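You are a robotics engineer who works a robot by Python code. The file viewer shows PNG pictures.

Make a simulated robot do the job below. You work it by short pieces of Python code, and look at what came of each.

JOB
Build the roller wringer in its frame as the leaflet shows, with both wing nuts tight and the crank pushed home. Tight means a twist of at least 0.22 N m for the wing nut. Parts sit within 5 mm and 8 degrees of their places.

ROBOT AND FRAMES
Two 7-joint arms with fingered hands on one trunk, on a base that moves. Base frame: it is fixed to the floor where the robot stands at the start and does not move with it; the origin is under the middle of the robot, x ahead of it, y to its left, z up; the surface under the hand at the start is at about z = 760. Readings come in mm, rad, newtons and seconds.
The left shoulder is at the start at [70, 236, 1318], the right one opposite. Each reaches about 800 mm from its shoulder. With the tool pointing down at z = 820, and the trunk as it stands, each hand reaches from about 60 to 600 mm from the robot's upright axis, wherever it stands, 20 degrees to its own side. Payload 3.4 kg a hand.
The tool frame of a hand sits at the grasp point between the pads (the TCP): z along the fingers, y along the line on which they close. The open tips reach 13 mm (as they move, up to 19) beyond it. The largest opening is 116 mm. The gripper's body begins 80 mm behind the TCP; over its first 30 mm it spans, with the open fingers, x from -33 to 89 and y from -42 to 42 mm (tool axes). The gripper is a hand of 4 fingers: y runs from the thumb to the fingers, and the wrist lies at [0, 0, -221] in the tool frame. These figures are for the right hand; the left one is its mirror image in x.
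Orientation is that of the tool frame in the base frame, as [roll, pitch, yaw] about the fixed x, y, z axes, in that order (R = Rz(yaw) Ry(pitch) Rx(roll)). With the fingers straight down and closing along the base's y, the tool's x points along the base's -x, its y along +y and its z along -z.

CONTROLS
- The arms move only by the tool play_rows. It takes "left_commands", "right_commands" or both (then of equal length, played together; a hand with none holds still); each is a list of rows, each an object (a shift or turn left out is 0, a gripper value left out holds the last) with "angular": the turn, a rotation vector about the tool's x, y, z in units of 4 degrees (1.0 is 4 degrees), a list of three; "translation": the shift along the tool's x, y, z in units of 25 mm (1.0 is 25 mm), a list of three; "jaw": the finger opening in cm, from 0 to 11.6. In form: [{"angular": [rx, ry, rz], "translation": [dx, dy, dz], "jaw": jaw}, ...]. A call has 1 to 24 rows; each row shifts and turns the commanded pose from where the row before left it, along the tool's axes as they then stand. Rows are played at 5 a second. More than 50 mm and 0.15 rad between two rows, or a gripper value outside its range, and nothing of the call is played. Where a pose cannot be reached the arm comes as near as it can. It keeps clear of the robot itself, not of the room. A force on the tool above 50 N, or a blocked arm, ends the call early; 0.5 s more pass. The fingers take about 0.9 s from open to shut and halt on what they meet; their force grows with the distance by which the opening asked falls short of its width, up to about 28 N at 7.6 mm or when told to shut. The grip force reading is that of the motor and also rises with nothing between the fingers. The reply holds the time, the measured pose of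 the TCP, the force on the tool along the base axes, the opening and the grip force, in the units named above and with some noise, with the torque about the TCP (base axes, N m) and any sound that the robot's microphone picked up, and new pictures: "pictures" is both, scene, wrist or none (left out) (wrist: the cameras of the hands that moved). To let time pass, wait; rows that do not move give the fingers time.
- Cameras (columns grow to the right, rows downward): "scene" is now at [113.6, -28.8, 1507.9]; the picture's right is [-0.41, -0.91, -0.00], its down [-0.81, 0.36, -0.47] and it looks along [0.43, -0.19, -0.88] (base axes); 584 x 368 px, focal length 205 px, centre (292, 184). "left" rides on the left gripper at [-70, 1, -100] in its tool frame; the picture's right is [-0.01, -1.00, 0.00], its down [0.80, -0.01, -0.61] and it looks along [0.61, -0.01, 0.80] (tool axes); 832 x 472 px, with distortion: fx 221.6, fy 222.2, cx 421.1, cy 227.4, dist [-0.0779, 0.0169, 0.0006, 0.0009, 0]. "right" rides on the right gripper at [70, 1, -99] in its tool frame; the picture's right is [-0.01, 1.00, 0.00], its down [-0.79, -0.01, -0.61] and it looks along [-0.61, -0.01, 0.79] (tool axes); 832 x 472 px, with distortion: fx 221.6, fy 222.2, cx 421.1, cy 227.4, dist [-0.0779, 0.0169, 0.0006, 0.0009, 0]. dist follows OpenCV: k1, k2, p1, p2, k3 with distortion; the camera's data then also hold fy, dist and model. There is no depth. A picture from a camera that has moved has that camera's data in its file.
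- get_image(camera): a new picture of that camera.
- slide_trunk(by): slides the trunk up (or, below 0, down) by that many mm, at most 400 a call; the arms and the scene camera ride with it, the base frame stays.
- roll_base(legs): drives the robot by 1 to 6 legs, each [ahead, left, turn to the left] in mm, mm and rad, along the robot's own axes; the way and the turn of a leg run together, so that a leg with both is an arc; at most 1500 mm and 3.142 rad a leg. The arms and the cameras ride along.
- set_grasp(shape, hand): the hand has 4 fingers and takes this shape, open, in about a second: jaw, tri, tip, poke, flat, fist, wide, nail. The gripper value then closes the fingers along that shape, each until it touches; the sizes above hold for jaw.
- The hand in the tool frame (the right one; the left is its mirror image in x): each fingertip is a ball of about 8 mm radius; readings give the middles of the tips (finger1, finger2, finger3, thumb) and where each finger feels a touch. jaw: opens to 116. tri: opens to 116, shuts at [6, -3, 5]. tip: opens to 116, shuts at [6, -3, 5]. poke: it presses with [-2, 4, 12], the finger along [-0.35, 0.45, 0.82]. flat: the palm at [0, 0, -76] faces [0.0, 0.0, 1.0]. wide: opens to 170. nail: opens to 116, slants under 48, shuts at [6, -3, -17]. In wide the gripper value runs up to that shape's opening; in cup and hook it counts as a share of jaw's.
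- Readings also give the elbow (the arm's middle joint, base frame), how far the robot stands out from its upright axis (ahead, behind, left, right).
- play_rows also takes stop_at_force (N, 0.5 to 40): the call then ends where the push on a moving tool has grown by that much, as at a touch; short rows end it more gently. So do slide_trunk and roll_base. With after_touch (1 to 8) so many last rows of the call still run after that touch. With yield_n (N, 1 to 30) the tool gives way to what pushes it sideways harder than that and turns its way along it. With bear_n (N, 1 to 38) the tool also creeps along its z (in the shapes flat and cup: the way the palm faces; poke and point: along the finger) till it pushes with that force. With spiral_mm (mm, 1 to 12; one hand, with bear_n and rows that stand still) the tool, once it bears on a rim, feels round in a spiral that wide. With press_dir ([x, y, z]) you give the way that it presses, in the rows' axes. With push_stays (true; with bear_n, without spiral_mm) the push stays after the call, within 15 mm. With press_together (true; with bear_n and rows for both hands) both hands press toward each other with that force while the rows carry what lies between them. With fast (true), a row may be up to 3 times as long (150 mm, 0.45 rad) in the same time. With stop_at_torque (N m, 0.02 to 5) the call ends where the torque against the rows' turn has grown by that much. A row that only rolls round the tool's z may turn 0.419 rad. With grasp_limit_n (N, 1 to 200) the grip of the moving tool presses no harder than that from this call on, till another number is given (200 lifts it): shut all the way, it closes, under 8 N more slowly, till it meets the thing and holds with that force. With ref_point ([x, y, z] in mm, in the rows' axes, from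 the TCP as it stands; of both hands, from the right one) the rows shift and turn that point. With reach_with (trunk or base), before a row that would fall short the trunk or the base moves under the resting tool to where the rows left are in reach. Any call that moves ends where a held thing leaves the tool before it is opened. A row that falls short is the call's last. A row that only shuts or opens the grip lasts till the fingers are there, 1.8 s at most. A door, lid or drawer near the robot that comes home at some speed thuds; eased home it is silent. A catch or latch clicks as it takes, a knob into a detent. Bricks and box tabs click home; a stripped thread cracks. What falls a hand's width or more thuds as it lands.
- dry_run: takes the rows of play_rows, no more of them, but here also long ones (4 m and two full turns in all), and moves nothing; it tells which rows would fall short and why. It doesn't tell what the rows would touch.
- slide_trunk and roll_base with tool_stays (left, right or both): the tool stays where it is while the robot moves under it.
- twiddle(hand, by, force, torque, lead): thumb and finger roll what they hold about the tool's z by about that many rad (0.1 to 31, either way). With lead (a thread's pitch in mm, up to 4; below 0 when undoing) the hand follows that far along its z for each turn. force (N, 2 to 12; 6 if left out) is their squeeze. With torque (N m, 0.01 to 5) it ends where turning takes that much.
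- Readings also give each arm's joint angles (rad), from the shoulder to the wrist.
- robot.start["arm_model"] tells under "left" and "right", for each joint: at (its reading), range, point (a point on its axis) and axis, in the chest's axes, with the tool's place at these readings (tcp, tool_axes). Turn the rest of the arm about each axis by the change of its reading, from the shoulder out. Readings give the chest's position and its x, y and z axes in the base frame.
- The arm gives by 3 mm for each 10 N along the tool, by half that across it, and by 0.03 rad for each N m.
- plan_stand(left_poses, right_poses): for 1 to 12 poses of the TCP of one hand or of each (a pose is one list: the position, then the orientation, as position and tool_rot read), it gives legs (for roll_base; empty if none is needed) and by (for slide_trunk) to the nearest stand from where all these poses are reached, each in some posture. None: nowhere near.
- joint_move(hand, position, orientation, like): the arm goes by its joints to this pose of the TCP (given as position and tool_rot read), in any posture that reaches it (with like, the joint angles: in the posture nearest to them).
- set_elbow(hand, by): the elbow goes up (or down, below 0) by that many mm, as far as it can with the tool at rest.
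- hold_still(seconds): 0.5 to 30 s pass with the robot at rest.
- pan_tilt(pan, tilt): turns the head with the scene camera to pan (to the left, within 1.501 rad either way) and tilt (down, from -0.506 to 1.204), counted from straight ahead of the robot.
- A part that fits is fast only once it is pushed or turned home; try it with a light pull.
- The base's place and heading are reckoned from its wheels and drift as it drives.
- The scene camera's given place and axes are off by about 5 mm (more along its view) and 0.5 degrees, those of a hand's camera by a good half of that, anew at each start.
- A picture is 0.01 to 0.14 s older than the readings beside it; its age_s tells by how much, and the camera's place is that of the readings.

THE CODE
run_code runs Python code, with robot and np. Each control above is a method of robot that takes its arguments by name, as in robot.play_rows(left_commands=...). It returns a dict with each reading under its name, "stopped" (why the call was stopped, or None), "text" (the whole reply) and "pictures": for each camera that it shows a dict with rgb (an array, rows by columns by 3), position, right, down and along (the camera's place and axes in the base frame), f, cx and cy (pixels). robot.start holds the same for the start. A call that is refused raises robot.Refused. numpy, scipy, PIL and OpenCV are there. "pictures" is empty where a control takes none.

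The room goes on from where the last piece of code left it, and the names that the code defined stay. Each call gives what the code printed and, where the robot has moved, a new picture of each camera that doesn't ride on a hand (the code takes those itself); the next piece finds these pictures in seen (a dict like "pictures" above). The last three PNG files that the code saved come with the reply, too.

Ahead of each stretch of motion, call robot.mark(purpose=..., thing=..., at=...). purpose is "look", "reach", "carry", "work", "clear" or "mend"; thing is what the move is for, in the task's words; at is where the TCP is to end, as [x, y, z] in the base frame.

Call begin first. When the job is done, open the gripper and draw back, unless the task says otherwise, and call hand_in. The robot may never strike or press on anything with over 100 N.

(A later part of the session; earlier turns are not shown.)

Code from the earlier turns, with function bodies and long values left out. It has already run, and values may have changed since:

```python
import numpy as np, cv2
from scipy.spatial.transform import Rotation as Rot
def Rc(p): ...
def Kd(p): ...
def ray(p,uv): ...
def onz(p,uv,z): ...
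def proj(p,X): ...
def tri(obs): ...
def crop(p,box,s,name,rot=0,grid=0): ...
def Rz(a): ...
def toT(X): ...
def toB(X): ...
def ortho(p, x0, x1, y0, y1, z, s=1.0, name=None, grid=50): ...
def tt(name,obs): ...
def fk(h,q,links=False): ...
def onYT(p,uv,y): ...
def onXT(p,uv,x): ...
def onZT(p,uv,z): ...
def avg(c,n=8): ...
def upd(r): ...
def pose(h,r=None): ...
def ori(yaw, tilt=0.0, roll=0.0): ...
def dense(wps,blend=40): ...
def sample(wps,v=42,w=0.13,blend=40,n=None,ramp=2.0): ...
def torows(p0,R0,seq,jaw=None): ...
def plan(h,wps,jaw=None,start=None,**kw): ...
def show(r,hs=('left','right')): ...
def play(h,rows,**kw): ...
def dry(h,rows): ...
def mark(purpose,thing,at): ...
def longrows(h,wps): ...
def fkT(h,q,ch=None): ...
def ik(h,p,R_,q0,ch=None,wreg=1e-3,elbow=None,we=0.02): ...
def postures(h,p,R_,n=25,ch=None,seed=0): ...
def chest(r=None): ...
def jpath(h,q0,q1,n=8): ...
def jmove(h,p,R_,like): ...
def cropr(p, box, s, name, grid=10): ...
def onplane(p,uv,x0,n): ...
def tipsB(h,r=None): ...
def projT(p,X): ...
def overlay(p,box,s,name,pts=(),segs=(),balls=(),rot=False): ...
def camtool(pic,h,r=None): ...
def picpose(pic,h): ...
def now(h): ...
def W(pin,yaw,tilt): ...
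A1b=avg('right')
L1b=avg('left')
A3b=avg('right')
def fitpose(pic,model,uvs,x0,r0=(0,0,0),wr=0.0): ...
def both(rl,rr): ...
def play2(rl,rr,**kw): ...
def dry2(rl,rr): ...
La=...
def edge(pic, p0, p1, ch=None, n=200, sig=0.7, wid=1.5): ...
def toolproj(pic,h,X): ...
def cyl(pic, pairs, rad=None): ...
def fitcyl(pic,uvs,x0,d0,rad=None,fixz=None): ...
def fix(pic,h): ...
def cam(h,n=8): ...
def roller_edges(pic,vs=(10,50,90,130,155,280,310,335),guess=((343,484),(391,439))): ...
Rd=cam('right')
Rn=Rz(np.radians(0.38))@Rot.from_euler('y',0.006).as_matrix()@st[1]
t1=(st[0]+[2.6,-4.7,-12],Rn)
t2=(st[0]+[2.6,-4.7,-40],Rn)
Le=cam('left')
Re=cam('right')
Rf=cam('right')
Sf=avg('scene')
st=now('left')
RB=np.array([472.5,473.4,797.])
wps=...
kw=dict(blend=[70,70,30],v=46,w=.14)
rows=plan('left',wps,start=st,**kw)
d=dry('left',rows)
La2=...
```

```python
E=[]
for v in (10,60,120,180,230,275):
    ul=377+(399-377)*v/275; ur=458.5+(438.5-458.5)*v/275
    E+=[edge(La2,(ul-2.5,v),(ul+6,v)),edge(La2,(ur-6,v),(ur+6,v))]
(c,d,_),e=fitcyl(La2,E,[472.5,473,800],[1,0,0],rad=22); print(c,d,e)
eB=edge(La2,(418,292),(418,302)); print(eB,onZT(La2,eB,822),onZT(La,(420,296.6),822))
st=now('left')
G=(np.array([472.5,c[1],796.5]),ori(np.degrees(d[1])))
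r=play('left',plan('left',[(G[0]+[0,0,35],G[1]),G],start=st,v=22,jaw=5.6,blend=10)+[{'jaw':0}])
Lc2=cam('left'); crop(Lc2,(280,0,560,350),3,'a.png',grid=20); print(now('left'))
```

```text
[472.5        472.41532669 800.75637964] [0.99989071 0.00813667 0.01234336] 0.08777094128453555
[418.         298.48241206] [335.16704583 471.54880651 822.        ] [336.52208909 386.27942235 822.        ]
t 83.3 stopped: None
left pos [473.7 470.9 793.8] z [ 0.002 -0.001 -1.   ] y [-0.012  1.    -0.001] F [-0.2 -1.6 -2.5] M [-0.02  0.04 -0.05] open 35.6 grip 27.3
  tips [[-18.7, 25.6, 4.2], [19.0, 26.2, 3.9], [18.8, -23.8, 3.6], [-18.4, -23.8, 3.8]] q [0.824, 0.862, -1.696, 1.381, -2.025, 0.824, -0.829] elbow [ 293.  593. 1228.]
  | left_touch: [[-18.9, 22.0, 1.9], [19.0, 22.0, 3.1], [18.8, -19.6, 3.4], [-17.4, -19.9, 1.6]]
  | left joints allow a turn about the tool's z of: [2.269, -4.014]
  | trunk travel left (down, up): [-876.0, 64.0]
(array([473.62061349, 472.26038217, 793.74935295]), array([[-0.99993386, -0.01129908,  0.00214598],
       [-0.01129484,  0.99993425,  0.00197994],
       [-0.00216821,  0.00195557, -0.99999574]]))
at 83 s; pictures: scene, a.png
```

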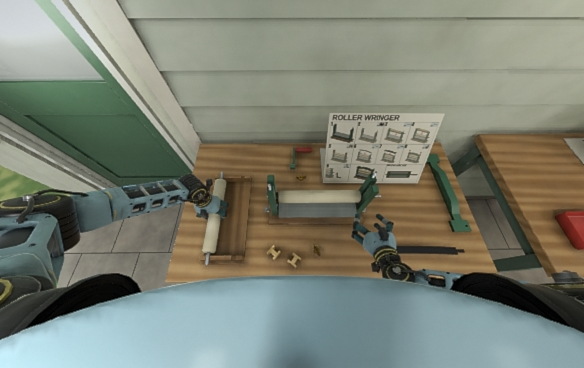

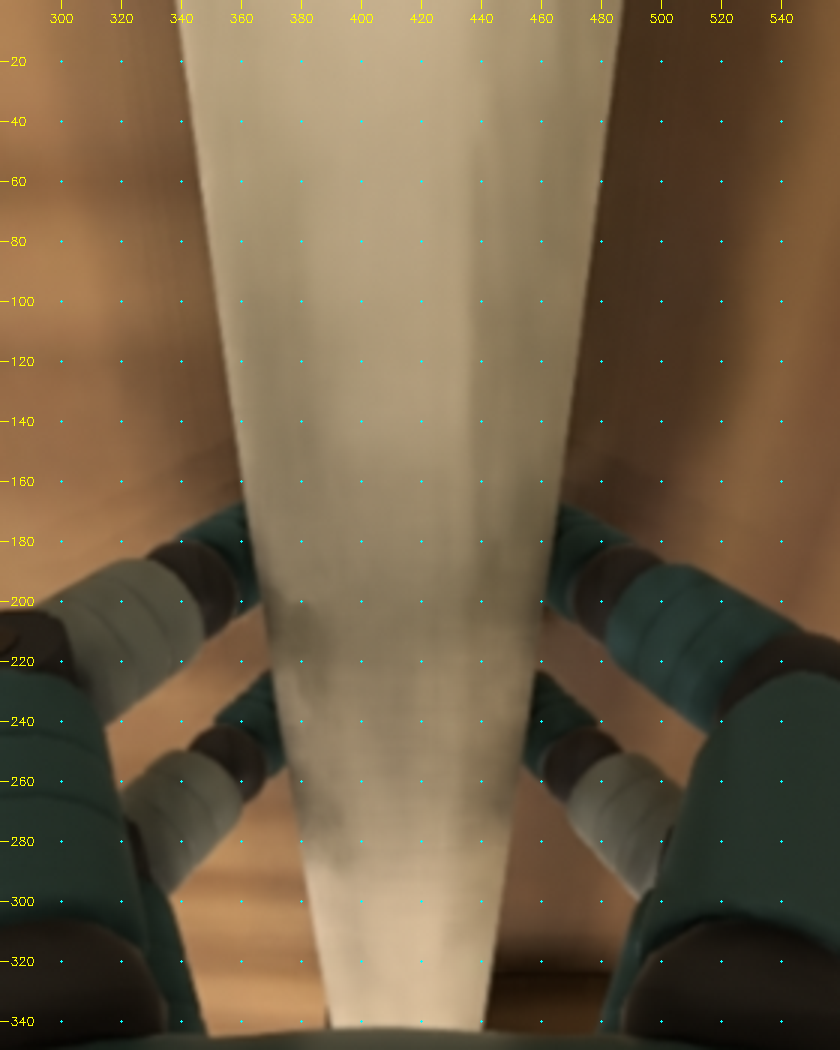

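```python
st=now('left')
wps=[(st[0]+[0,0,110],ori(0.6)),(np.array([482,400,1060.]),ori(-20)),(np.array([502,112,1064.]),ori(-84)),(np.array([504,74.5,1050.]),ori(-89.1)),(np.array([504,74.5,1003.]),ori(-89.1))]
kw=dict(blend=[50,70,25,15],v=40,w=.12)
rows=plan('left',wps,start=st,**kw); d=dry('left',rows)
if 'every row' in d['text']:
    mark('carry','upper roller',[503,74.5,926])
    r=play('left',rows)
    Ld2=cam('left'); crop(Ld2,(370,305,465,350),14,'a.png',grid=5); print(now('left'))
    Rd2=cam('right'); cropr(Rd2,(310,230,530,345),7,'b.png',10)
    Sd2=avg('scene'); crop(Sd2,(250,150,410,240),9,'c.png',grid=10)
    Ed=roller_edges(Ld2,vs=(10,50,90,130,155,280,295),guess=((340,487),(390,440)))
    print(fitcyl(Ld2,Ed,[502,75,1014],[0,1,0],rad=22))
```

```text
21 rows: every row is in reach
left fingertips at the last pose, as now bent (base frame): [[507.0, -162.0, 1003.0], [522.0, -127.0, 1003.0], [476.0, -107.0, 1003.0], [461.0, -141.0, 1003.0]]
t 88.8 stopped: None
left pos [ 501.5   76.4 1007.4] z [-0.001 -0.006 -1.   ] y [ 1.     0.013 -0.001] F [-0.4 -0.4 -8.1] M [-0.04  0.02  0.  ] open 34.9 grip 27.4
  tips [[-19.1, 23.7, 3.6], [19.3, 23.5, 4.4], [18.6, -23.3, 3.8], [-18.7, -23.5, 3.9]] q [1.283, -0.047, -1.677, 1.278, -1.826, 1.396, -1.768] elbow [ 411.  362. 1287.]
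  | left_touch: [[-18.7, 20.8, 0.8], [18.9, 21.2, 1.0], [18.8, -20.8, 2.4], [-18.0, -19.5, 0.7]]
  | left joints allow a turn about the tool's z of: [1.222, -5.061]
  | trunk travel left (down, up): [-876.0, 64.0]
(array([ 501.28021601,   75.57268524, 1006.66140157]), array([[-0.01171295,  0.99992842,  0.00243975],
       [ 0.99992551,  0.01172123, -0.00340531],
       [-0.00343366,  0.00239968, -0.99999123]]))
((array([ 502.09344291,   75.        , 1015.15850925]), array([-0.01344209,  0.99965128, -0.02272966]), 22), np.float64(0.12417372035466556))
at 89 s; pictures: scene, a.png, b.png, c.png
```

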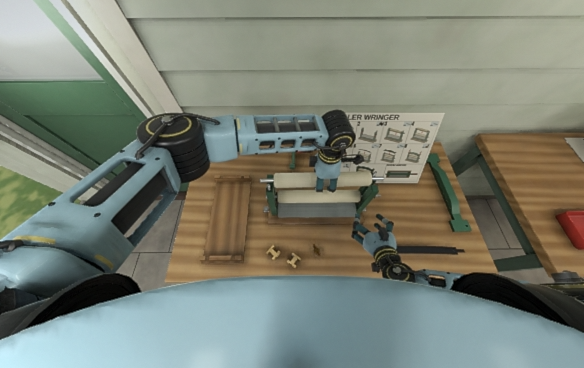

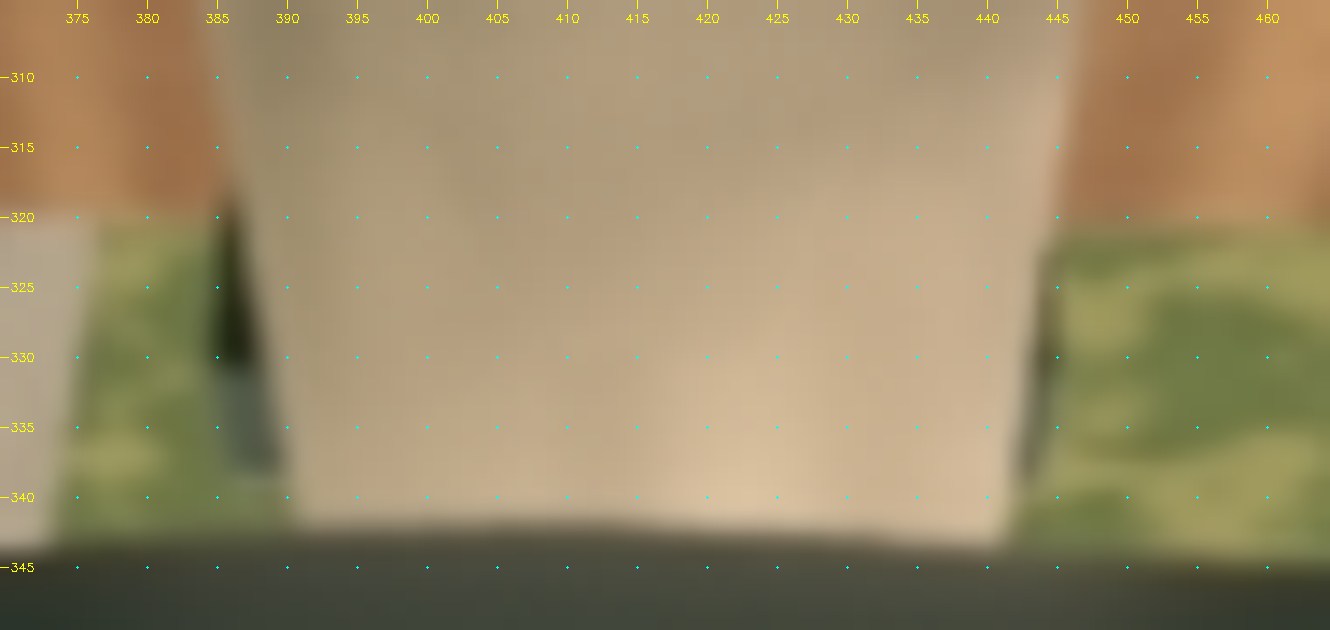

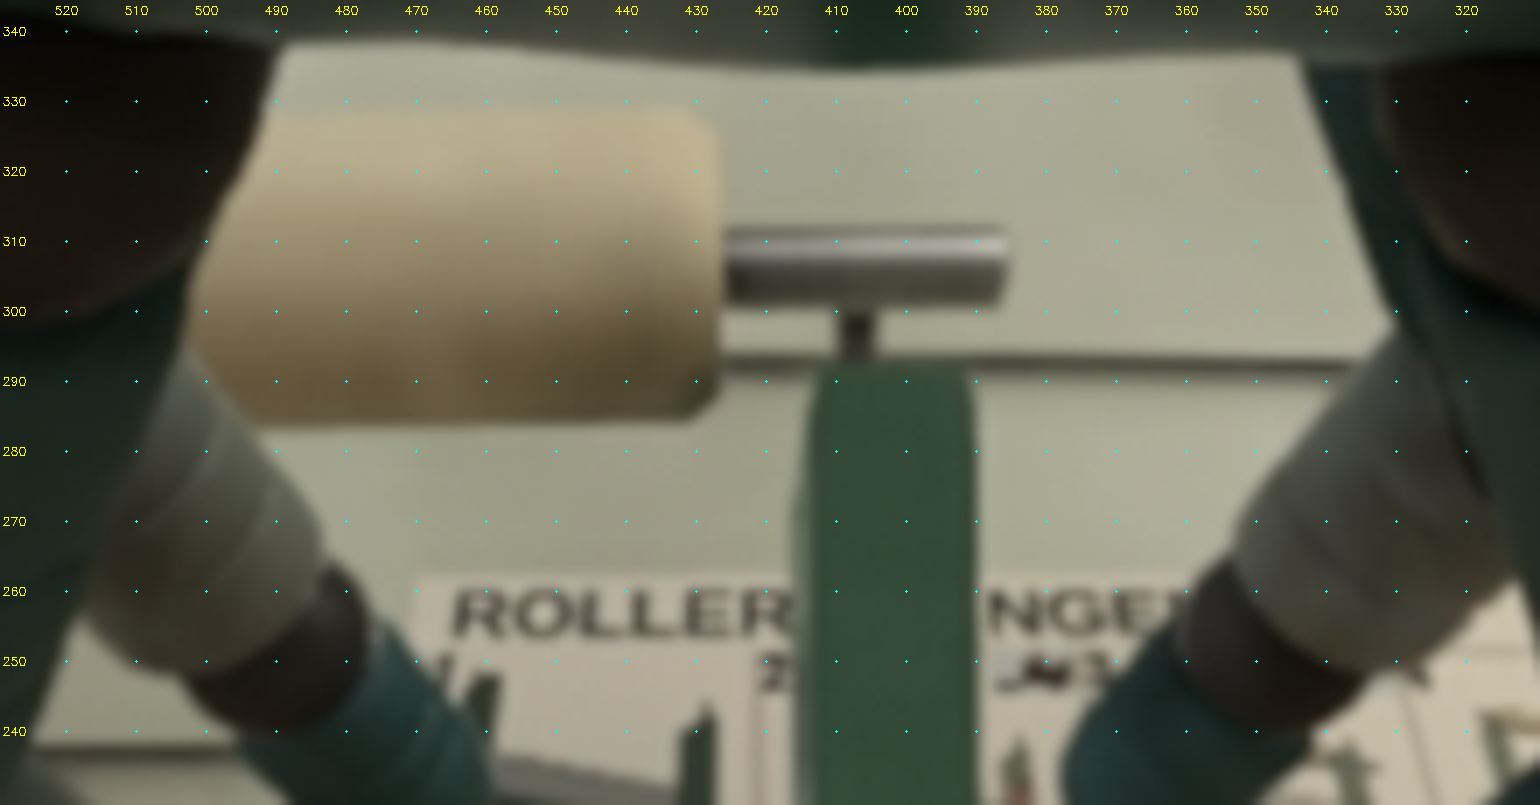

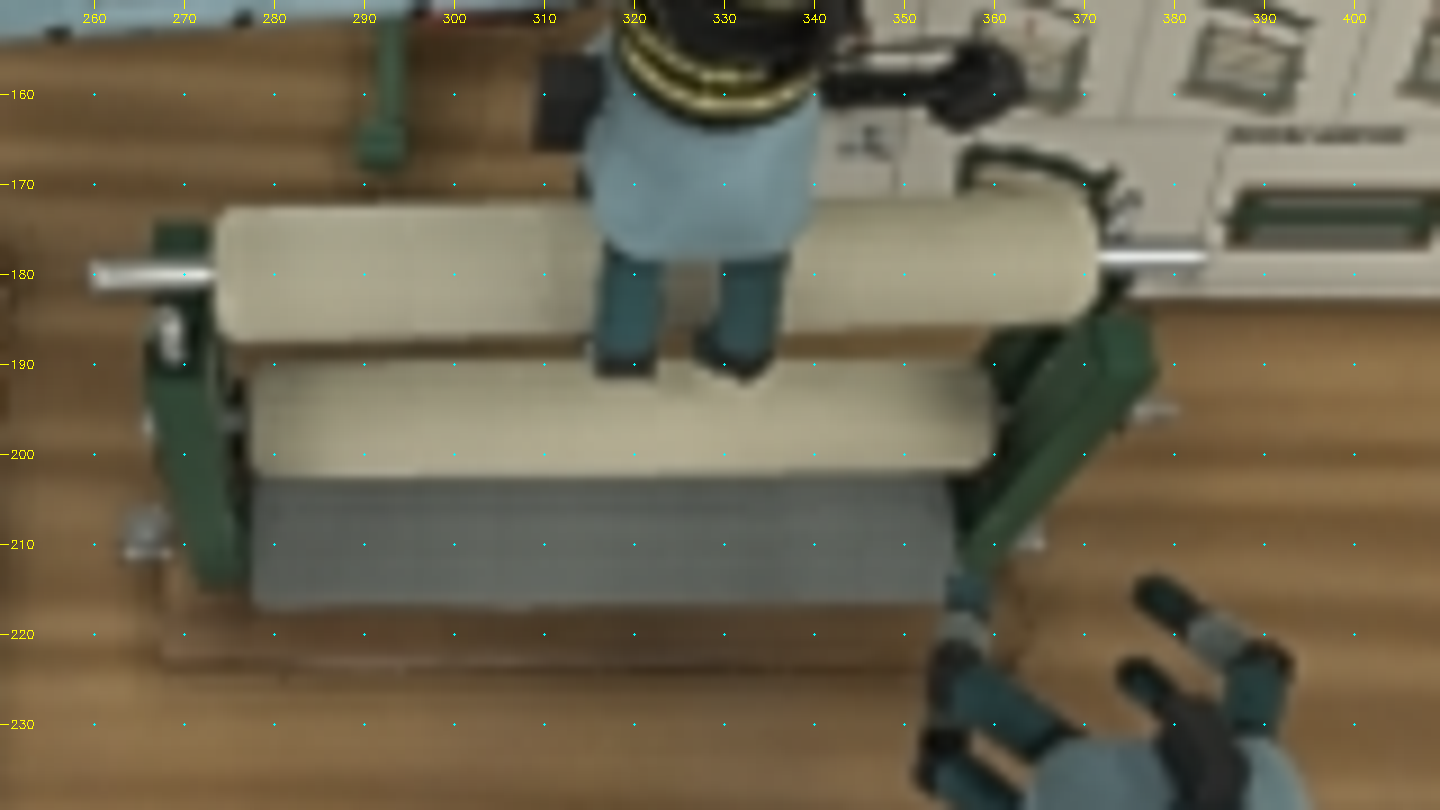

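```python
a,b=onYT(Ld2,(384.7,330),231),onYT(Ld2,(445,330),231); print(a,b,(a+b)/2, onXT(Rd2,(426.3,306),504))
dxL=(a[0]+b[0])/2-(502.09-0.01344*156); dyaw=-0.2; dx=dxL+156*np.radians(dyaw); print(dxL,dx)
st=now('left'); Rn=Rz(np.radians(dyaw))@st[1]
t1=(st[0]+[dx,-2.1,-10],Rn); t2=(st[0]+[dx,-2.1,-74],Rn)
rows=plan('left',[t1,t2],start=st,v=10,blend=3)+torows(*t2,[(t2[0]+[0,0,-3*i],Rn) for i in range(1,6)])
r=play('left',rows,stop_at_force=6.5)
print(now('left')[0])
Rf2=cam('right'); cropr(Rf2,(330,150,510,270),8,'a.png',10); cropr(Rf2,(600,140,760,280),7,'b.png',10)
```

```text
[533.70126923 231.         988.42978162] [470.16939466 231.         987.49887621] [501.93533194 231.         987.96432892] [ 504.          -64.93766801 1014.83681781]
1.9419719447794819 1.3974292181572512
t 93.6 stopped: stopped in row 15 (left hand): the force on the tool changed by as much as was asked; the commanded pose now lies on the row's line, as far along as the tool got
left pos [502.8  73.6 925.4] z [-0.001 -0.004 -1.   ] y [ 1.     0.013 -0.001] F [-0.2 -0.1 -6.6] M [ 0.04 -0.01 -0.01] open 34.3 grip 27.6
  tips [[-19.1, 23.7, 3.6], [19.3, 23.5, 4.4], [18.6, -23.3, 3.8], [-18.7, -23.5, 3.9]] q [1.143, -0.141, -1.77, 1.033, -1.883, 1.244, -1.862] elbow [ 389.  343. 1250.]
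  | left_touch: [[-20.0, 21.5, 0.3], [18.6, 21.8, 0.4], [18.6, -18.9, 1.1], [-18.7, -20.5, 0.8]]
  | left joints allow a turn about the tool's z of: [1.047, -5.061]
  | trunk travel left (down, up): [-875.0, 65.0]
  | stopped in row 15 (left hand): the force on the tool changed by as much as was asked; the commanded pose now lies on the row's line, as far along as the tool got
[503.27480826  74.23320757 924.099274  ]
at 94 s; pictures: scene, a.png, b.png
```

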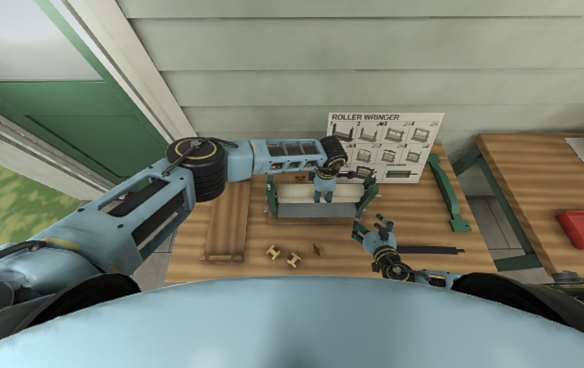

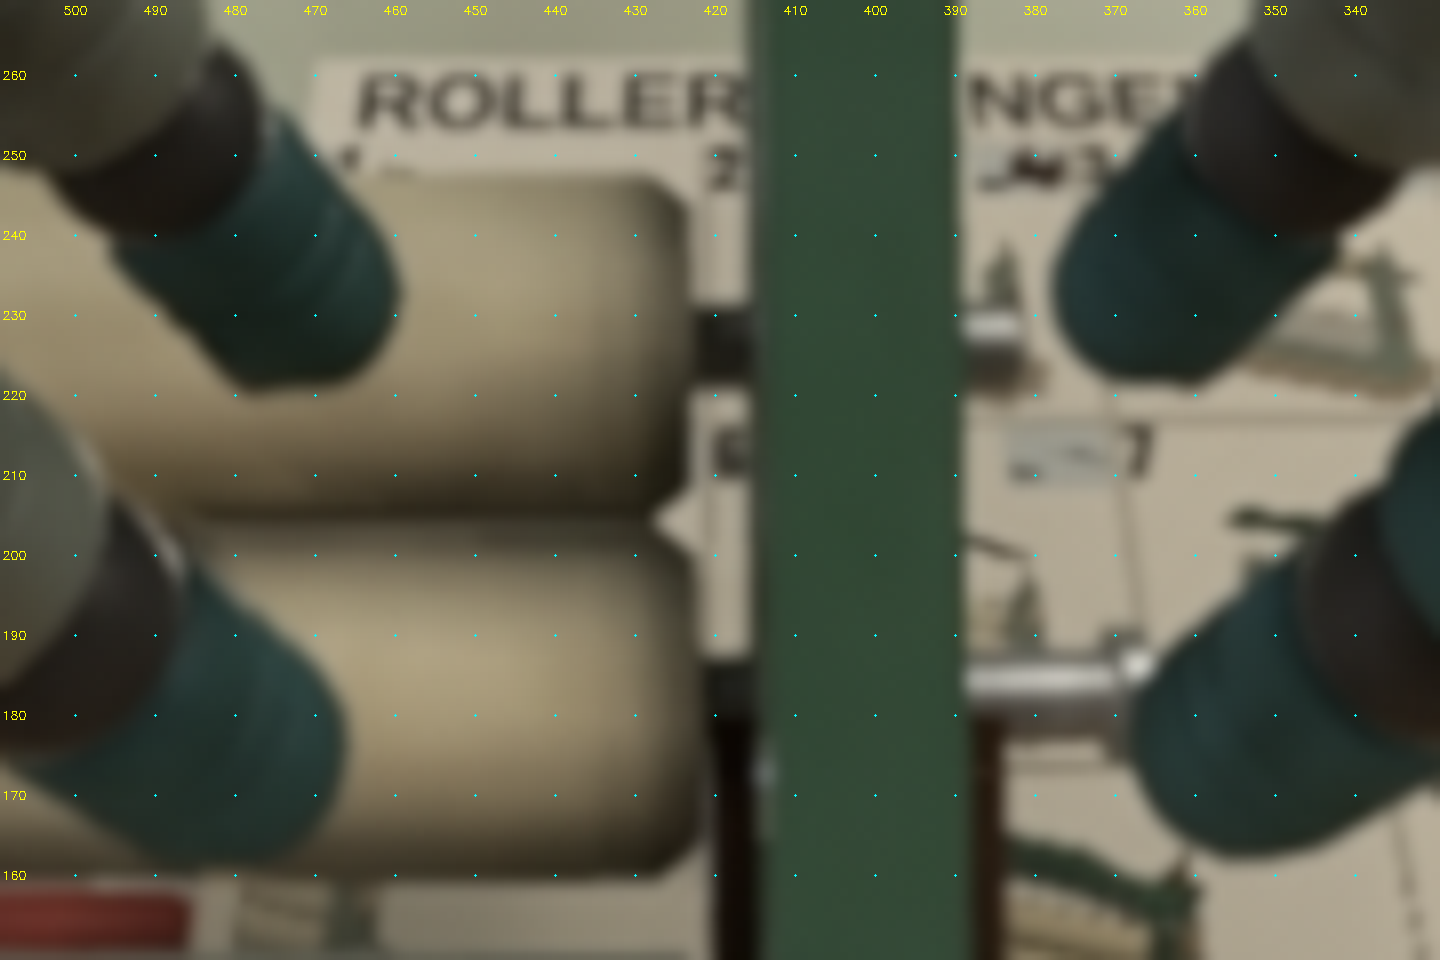

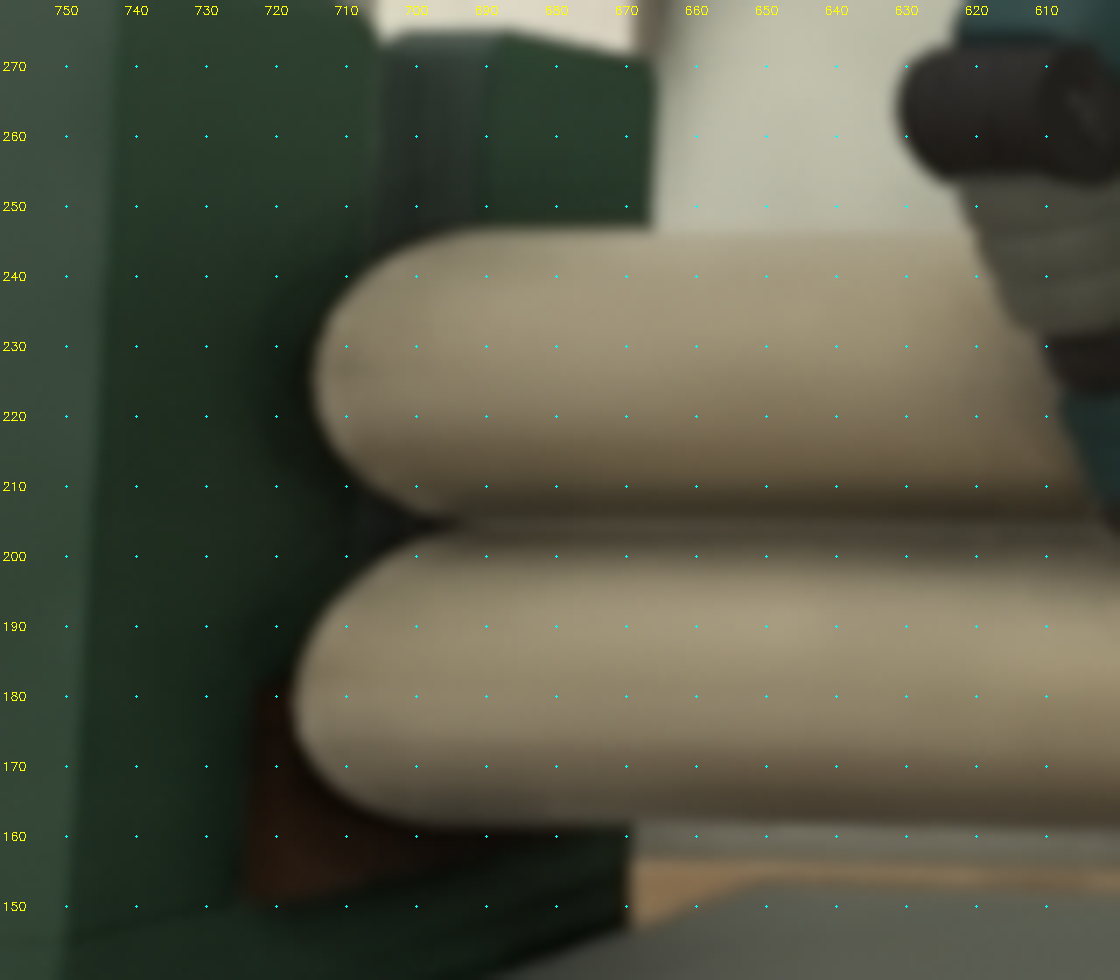

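```python
mark('clear','upper roller',[490,75,1000])
st=now('left')
r=play('left',torows(*st,[(st[0]+[0,0,-1],st[1])])+[{'jaw':5.6}])
offL=np.array([-19,0,5.])
def WL(pin,yaw,tilt=0): R_=ori(yaw,tilt); return (np.array(pin,float)-R_@offL,R_)
C1=np.array([326,242,782.]); cd=Rz(np.radians(-42))@[1,0,0]
st=now('left')
wps=[(st[0]+[0,0,75],st[1]),(np.array([370,130,990.]),ori(-70)),WL(C1-6*cd+[0,0,55],-42)]
kw=dict(blend=[30,60],v=42,w=.13)
for p,R_ in sample([st]+wps,**kw): print(p.round(),end=' ')
rows=plan('left',wps,start=st,jaw=(5.6,4.9),**kw)
for row in rows: row.pop('jaw')
rows[-3]['jaw']=4.9
d=dry('left',rows)
if 'every row' in d['text']:
    mark('reach','light bearing block',WL(C1-6*cd,-42)[0])
    r=play('left',rows)
    Lg=cam('left'); crop(Lg,(330,60,510,260),6,'a.png',grid=10); ortho(Lg,290,360,205,280,790,12,'b.png',grid=10)
    Sg=avg('scene'); crop(Sg,(250,160,410,240),9,'c.png',grid=10)
```

```text
t 94.8 stopped: None
left pos [503.6  74.1 925.5] z [ 0.001 -0.004 -1.   ] y [1.    0.013 0.001] F [-0.  -0.4  0.9] M [-0.01 -0.01  0.02] open 55.9 grip 0.0
  tips [[-18.5, 36.1, 4.7], [18.6, 35.4, 4.0], [19.2, -36.1, 4.0], [-18.3, -36.4, 3.9]] q [1.14, -0.143, -1.772, 1.026, -1.883, 1.241, -1.866] elbow [ 391.  340. 1249.]
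  | left joints allow a turn about the tool's z of: [1.047, -5.061]
  | trunk travel left (down, up): [-875.0, 65.0]
[503.  74. 933.] [503.  74. 964.] [488.  81. 995.] [451.  96. 995.] [414. 112. 992.] [381. 132. 981.] [358. 157. 959.] [345. 182. 930.] [332. 208. 901.] [320. 233. 871.] [311. 252. 849.] [307. 259. 842.] 12 rows: every row is in reach
left fingertips at the last pose, as now bent (base frame): [[427.0, 109.0, 837.0], [412.0, 143.0, 838.0], [346.0, 114.0, 839.0], [361.0, 80.0, 839.0]]
t 98.4 stopped: None
left pos [308.3 258.7 843.8] z [-0.004 -0.001 -1.   ] y [ 0.674  0.739 -0.004] F [-0.4  0.2 -0.2] M [-0.02 -0.03 -0.03] open 47.6 grip 0.2
  tips [[-19.0, 32.4, 4.9], [18.9, 31.3, 5.0], [18.9, -32.5, 5.3], [-18.3, -32.0, 5.5]] q [0.904, 0.553, -2.025, 1.951, -2.478, 1.161, -0.571] elbow [ 332.  528. 1206.]
  | left joints allow a turn about the tool's z of: [2.793, -4.189]
  | trunk travel left (down, up): [-875.0, 65.0]
at 98 s; pictures: scene, a.png, b.png, c.png
```

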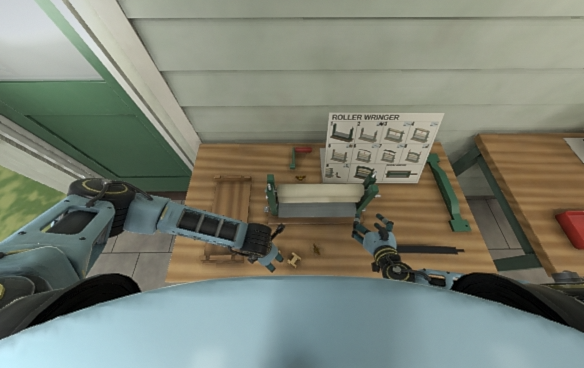

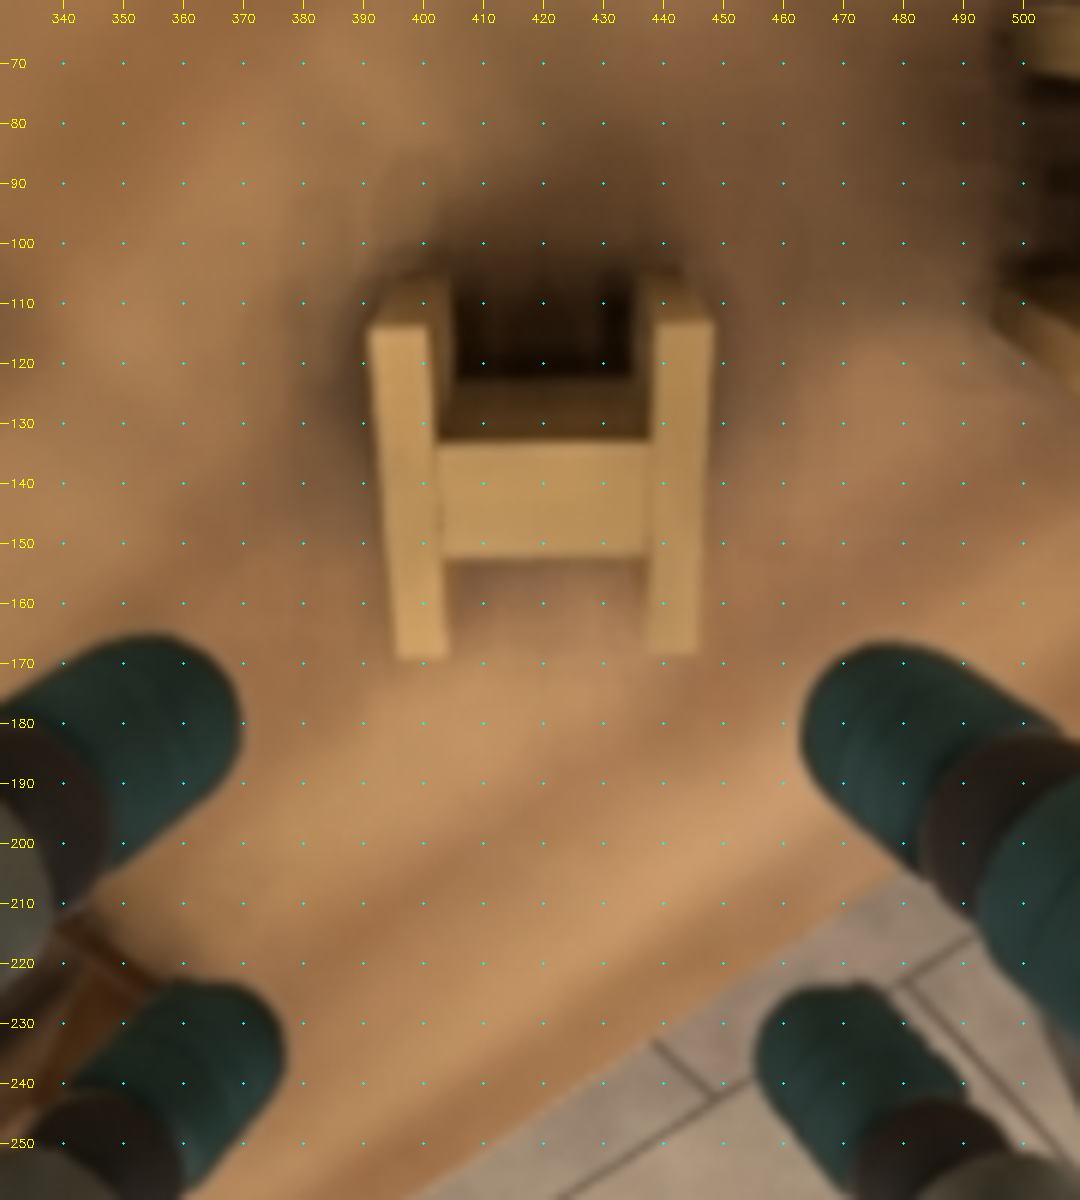

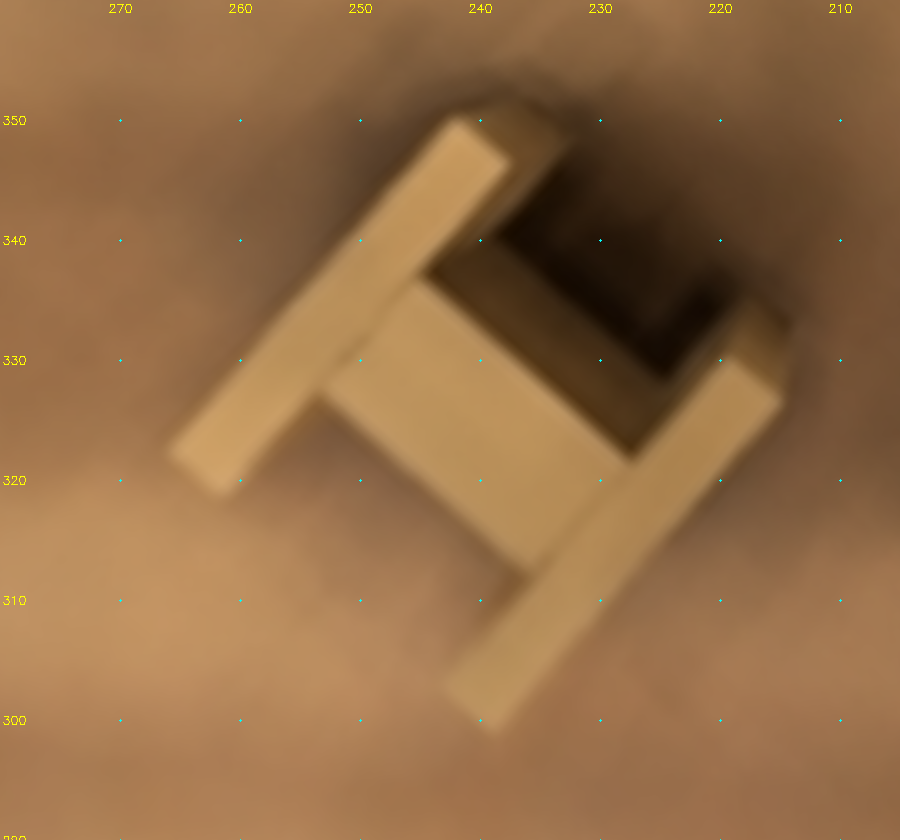

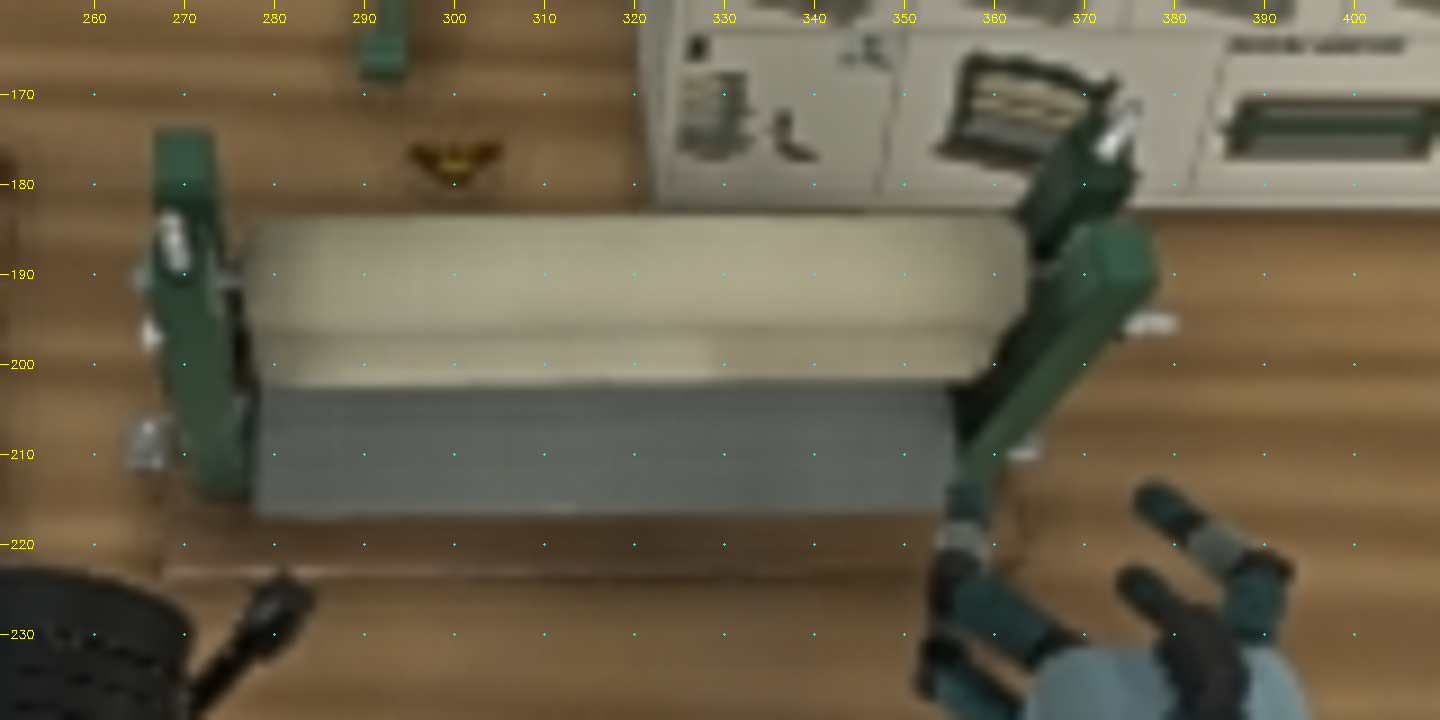

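```python
A3f=fix(A3b,'right'); A1f=fix(A1b,'right')
print(onYT(A3f,(425,220),145), onYT(A1f,(419,175),144),onYT(A1f,(419,143.5),144))
top=[(391,114),(448.3,113.2),(446,168.5),(395.7,169.2)]
for z in (790,793,796,799):
    c=np.array([onZT(Lg,uv,z) for uv in top]); print(z,c.mean(0).round(1),np.linalg.norm(c[0]-c[1]).round(1),np.linalg.norm(c[1]-c[2]).round(1),c[0].round(1),c[1].round(1),np.degrees(np.arctan2(*(c[0]+c[3]-c[1]-c[2])[1::-1])).round(1))
print(onZT(Lg,(396,106),760),onZT(Lg,(443,104.7),760))
print(tt('c',[(fix(L1b,'left'),tuple(projT(L1b,[313.5,246.5,760])[0])),(Lg,(420.2,143))]))
cropr(A1b,(385,135,450,195),16,'a.png',5)
```

```text
[305.51750244 145.         794.6590628 ] [302.468231   144.         795.27177031] [302.2328943  144.         759.35387222]
790 [324.5 240.4 790. ] 36.1 36.9 [350.4 242.  790. ] [326.7 214.8 790. ] 48.9
793 [325.2 239.8 793. ] 35.4 36.2 [350.6 241.3 793. ] [327.3 214.7 793. ] 48.9
796 [325.9 239.2 796. ] 34.7 35.4 [350.7 240.7 796. ] [327.9 214.6 796. ] 48.9
799 [326.5 238.6 799. ] 34.0 34.7 [350.9 240.1 799. ] [328.5 214.5 799. ] 48.9
[350.35488801 241.37357811 760.        ] [327.76781961 214.88885765 760.        ]
c [322.6 241.8 780.3] [array([-0.2,  0.1]), array([ 0.4, -0.8])]
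[322.62744554 241.79501106 780.31051368]
at 98 s; pictures: a.png
```

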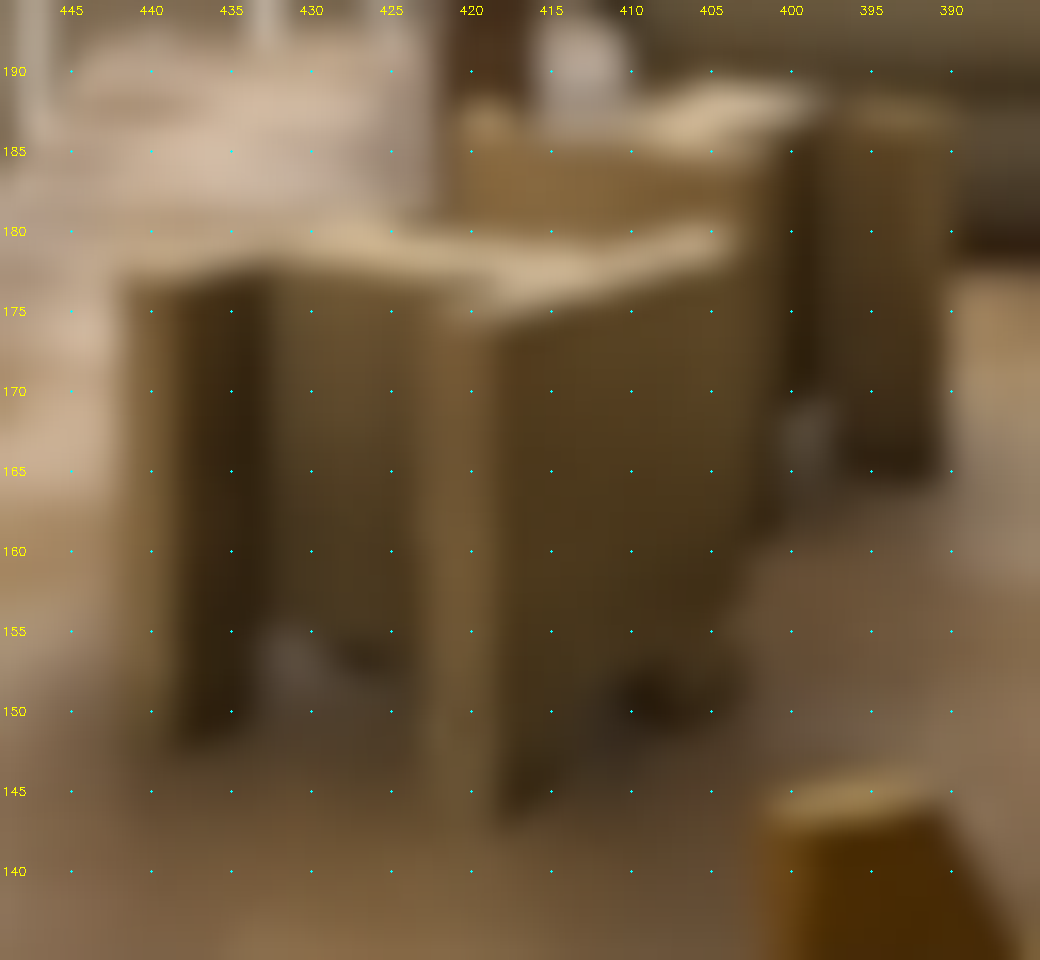

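```python
yaw=-41.1; cd=Rz(np.radians(yaw))@[1,0,0]
C1=np.array([325.9,239.2,788.5])
st=now('left')
r=play('left',plan('left',[WL(C1-6.5*cd+[0,0,22],yaw),WL(C1-6.5*cd,yaw)],start=st,v=18,jaw=4.7,blend=8))
Lh=cam('left'); overlay(Lh,(330,90,510,270),6,'a.png',balls=[(now('left')[0]+now('left')[1]@np.array(t),8) for t in r['left_fingertips']])
p,R_=now('left'); print(p+R_@offL, C1-6.5*cd)
```

```text
t 99.8 stopped: None
left pos [307.3 256.  793.3] z [ 0.004 -0.    -1.   ] y [0.654 0.756 0.003] F [-0.5 -0.2 -0.2] M [-0.    0.01 -0.04] open 46.0 grip 0.1
  tips [[-19.2, 30.5, 5.5], [18.9, 31.3, 5.0], [19.0, -31.2, 5.4], [-18.4, -31.2, 5.0]] q [0.813, 0.478, -2.035, 1.754, -2.525, 1.061, -0.565] elbow [ 329.  511. 1185.]
  | left joints allow a turn about the tool's z of: [2.793, -4.014]
  | trunk travel left (down, up): [-875.0, 65.0]
[320.99278737 242.57023171 788.30925801] [321.00183795 243.4729391  788.5       ]
at 100 s; pictures: scene, a.png
```

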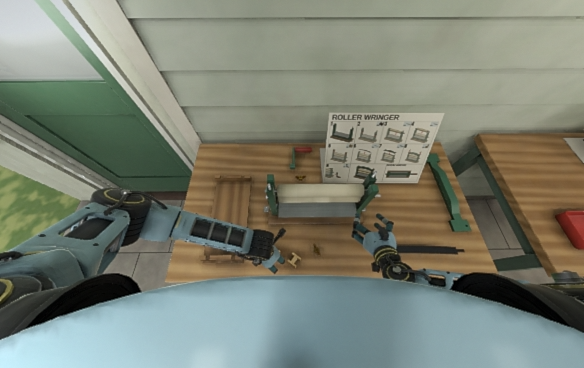

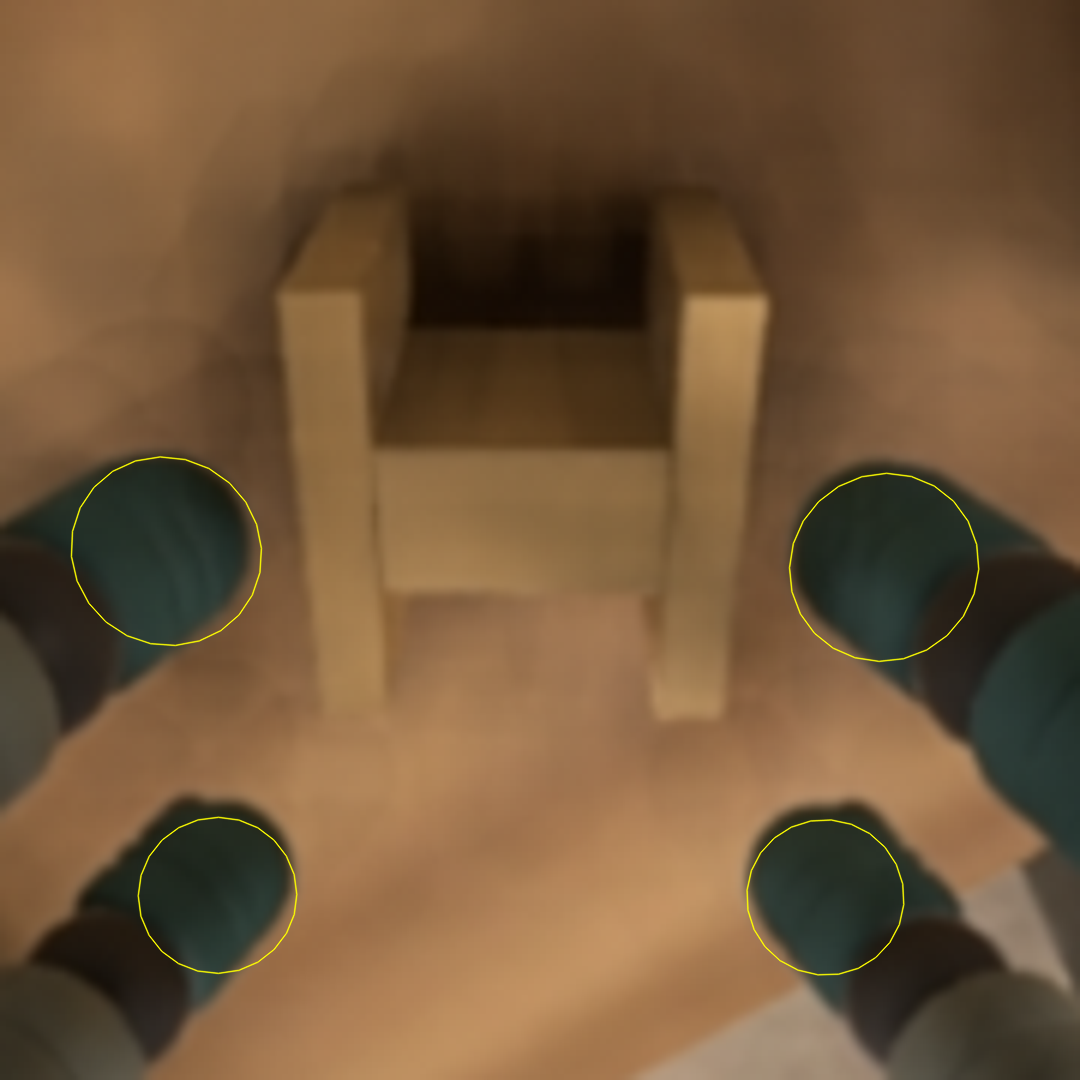

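```python
r=play('left',[{'jaw':2.7}])
Li=cam('left'); crop(Li,(340,100,500,260),7,'a.png',grid=10)
```

```text
t 101.3 stopped: None
left pos [307.5 255.9 793.4] z [ 0.005 -0.001 -1.   ] y [0.654 0.756 0.003] F [ 0.1 -0.1  0.2] M [ 0.   -0.01  0.02] open 28.9 grip 5.6
  tips [[-18.8, 23.6, 5.2], [18.7, 12.8, 1.0], [19.0, -12.0, 0.5], [-18.3, -22.9, 3.5]] q [0.813, 0.48, -2.037, 1.754, -2.527, 1.061, -0.565] elbow [ 329.  511. 1185.]
  | left_mean force: [0.1, -0.14, -0.11]
  | left_touch: [[-19.3, 18.0, 4.8], -, -, [-18.1, -16.5, 3.8]]
  | right_mean force: [0.03, 0.0, -0.15]
  | left joints allow a turn about the tool's z of: [2.793, -4.014]
  | trunk travel left (down, up): [-875.0, 65.0]
at 101 s; pictures: scene, a.png
```

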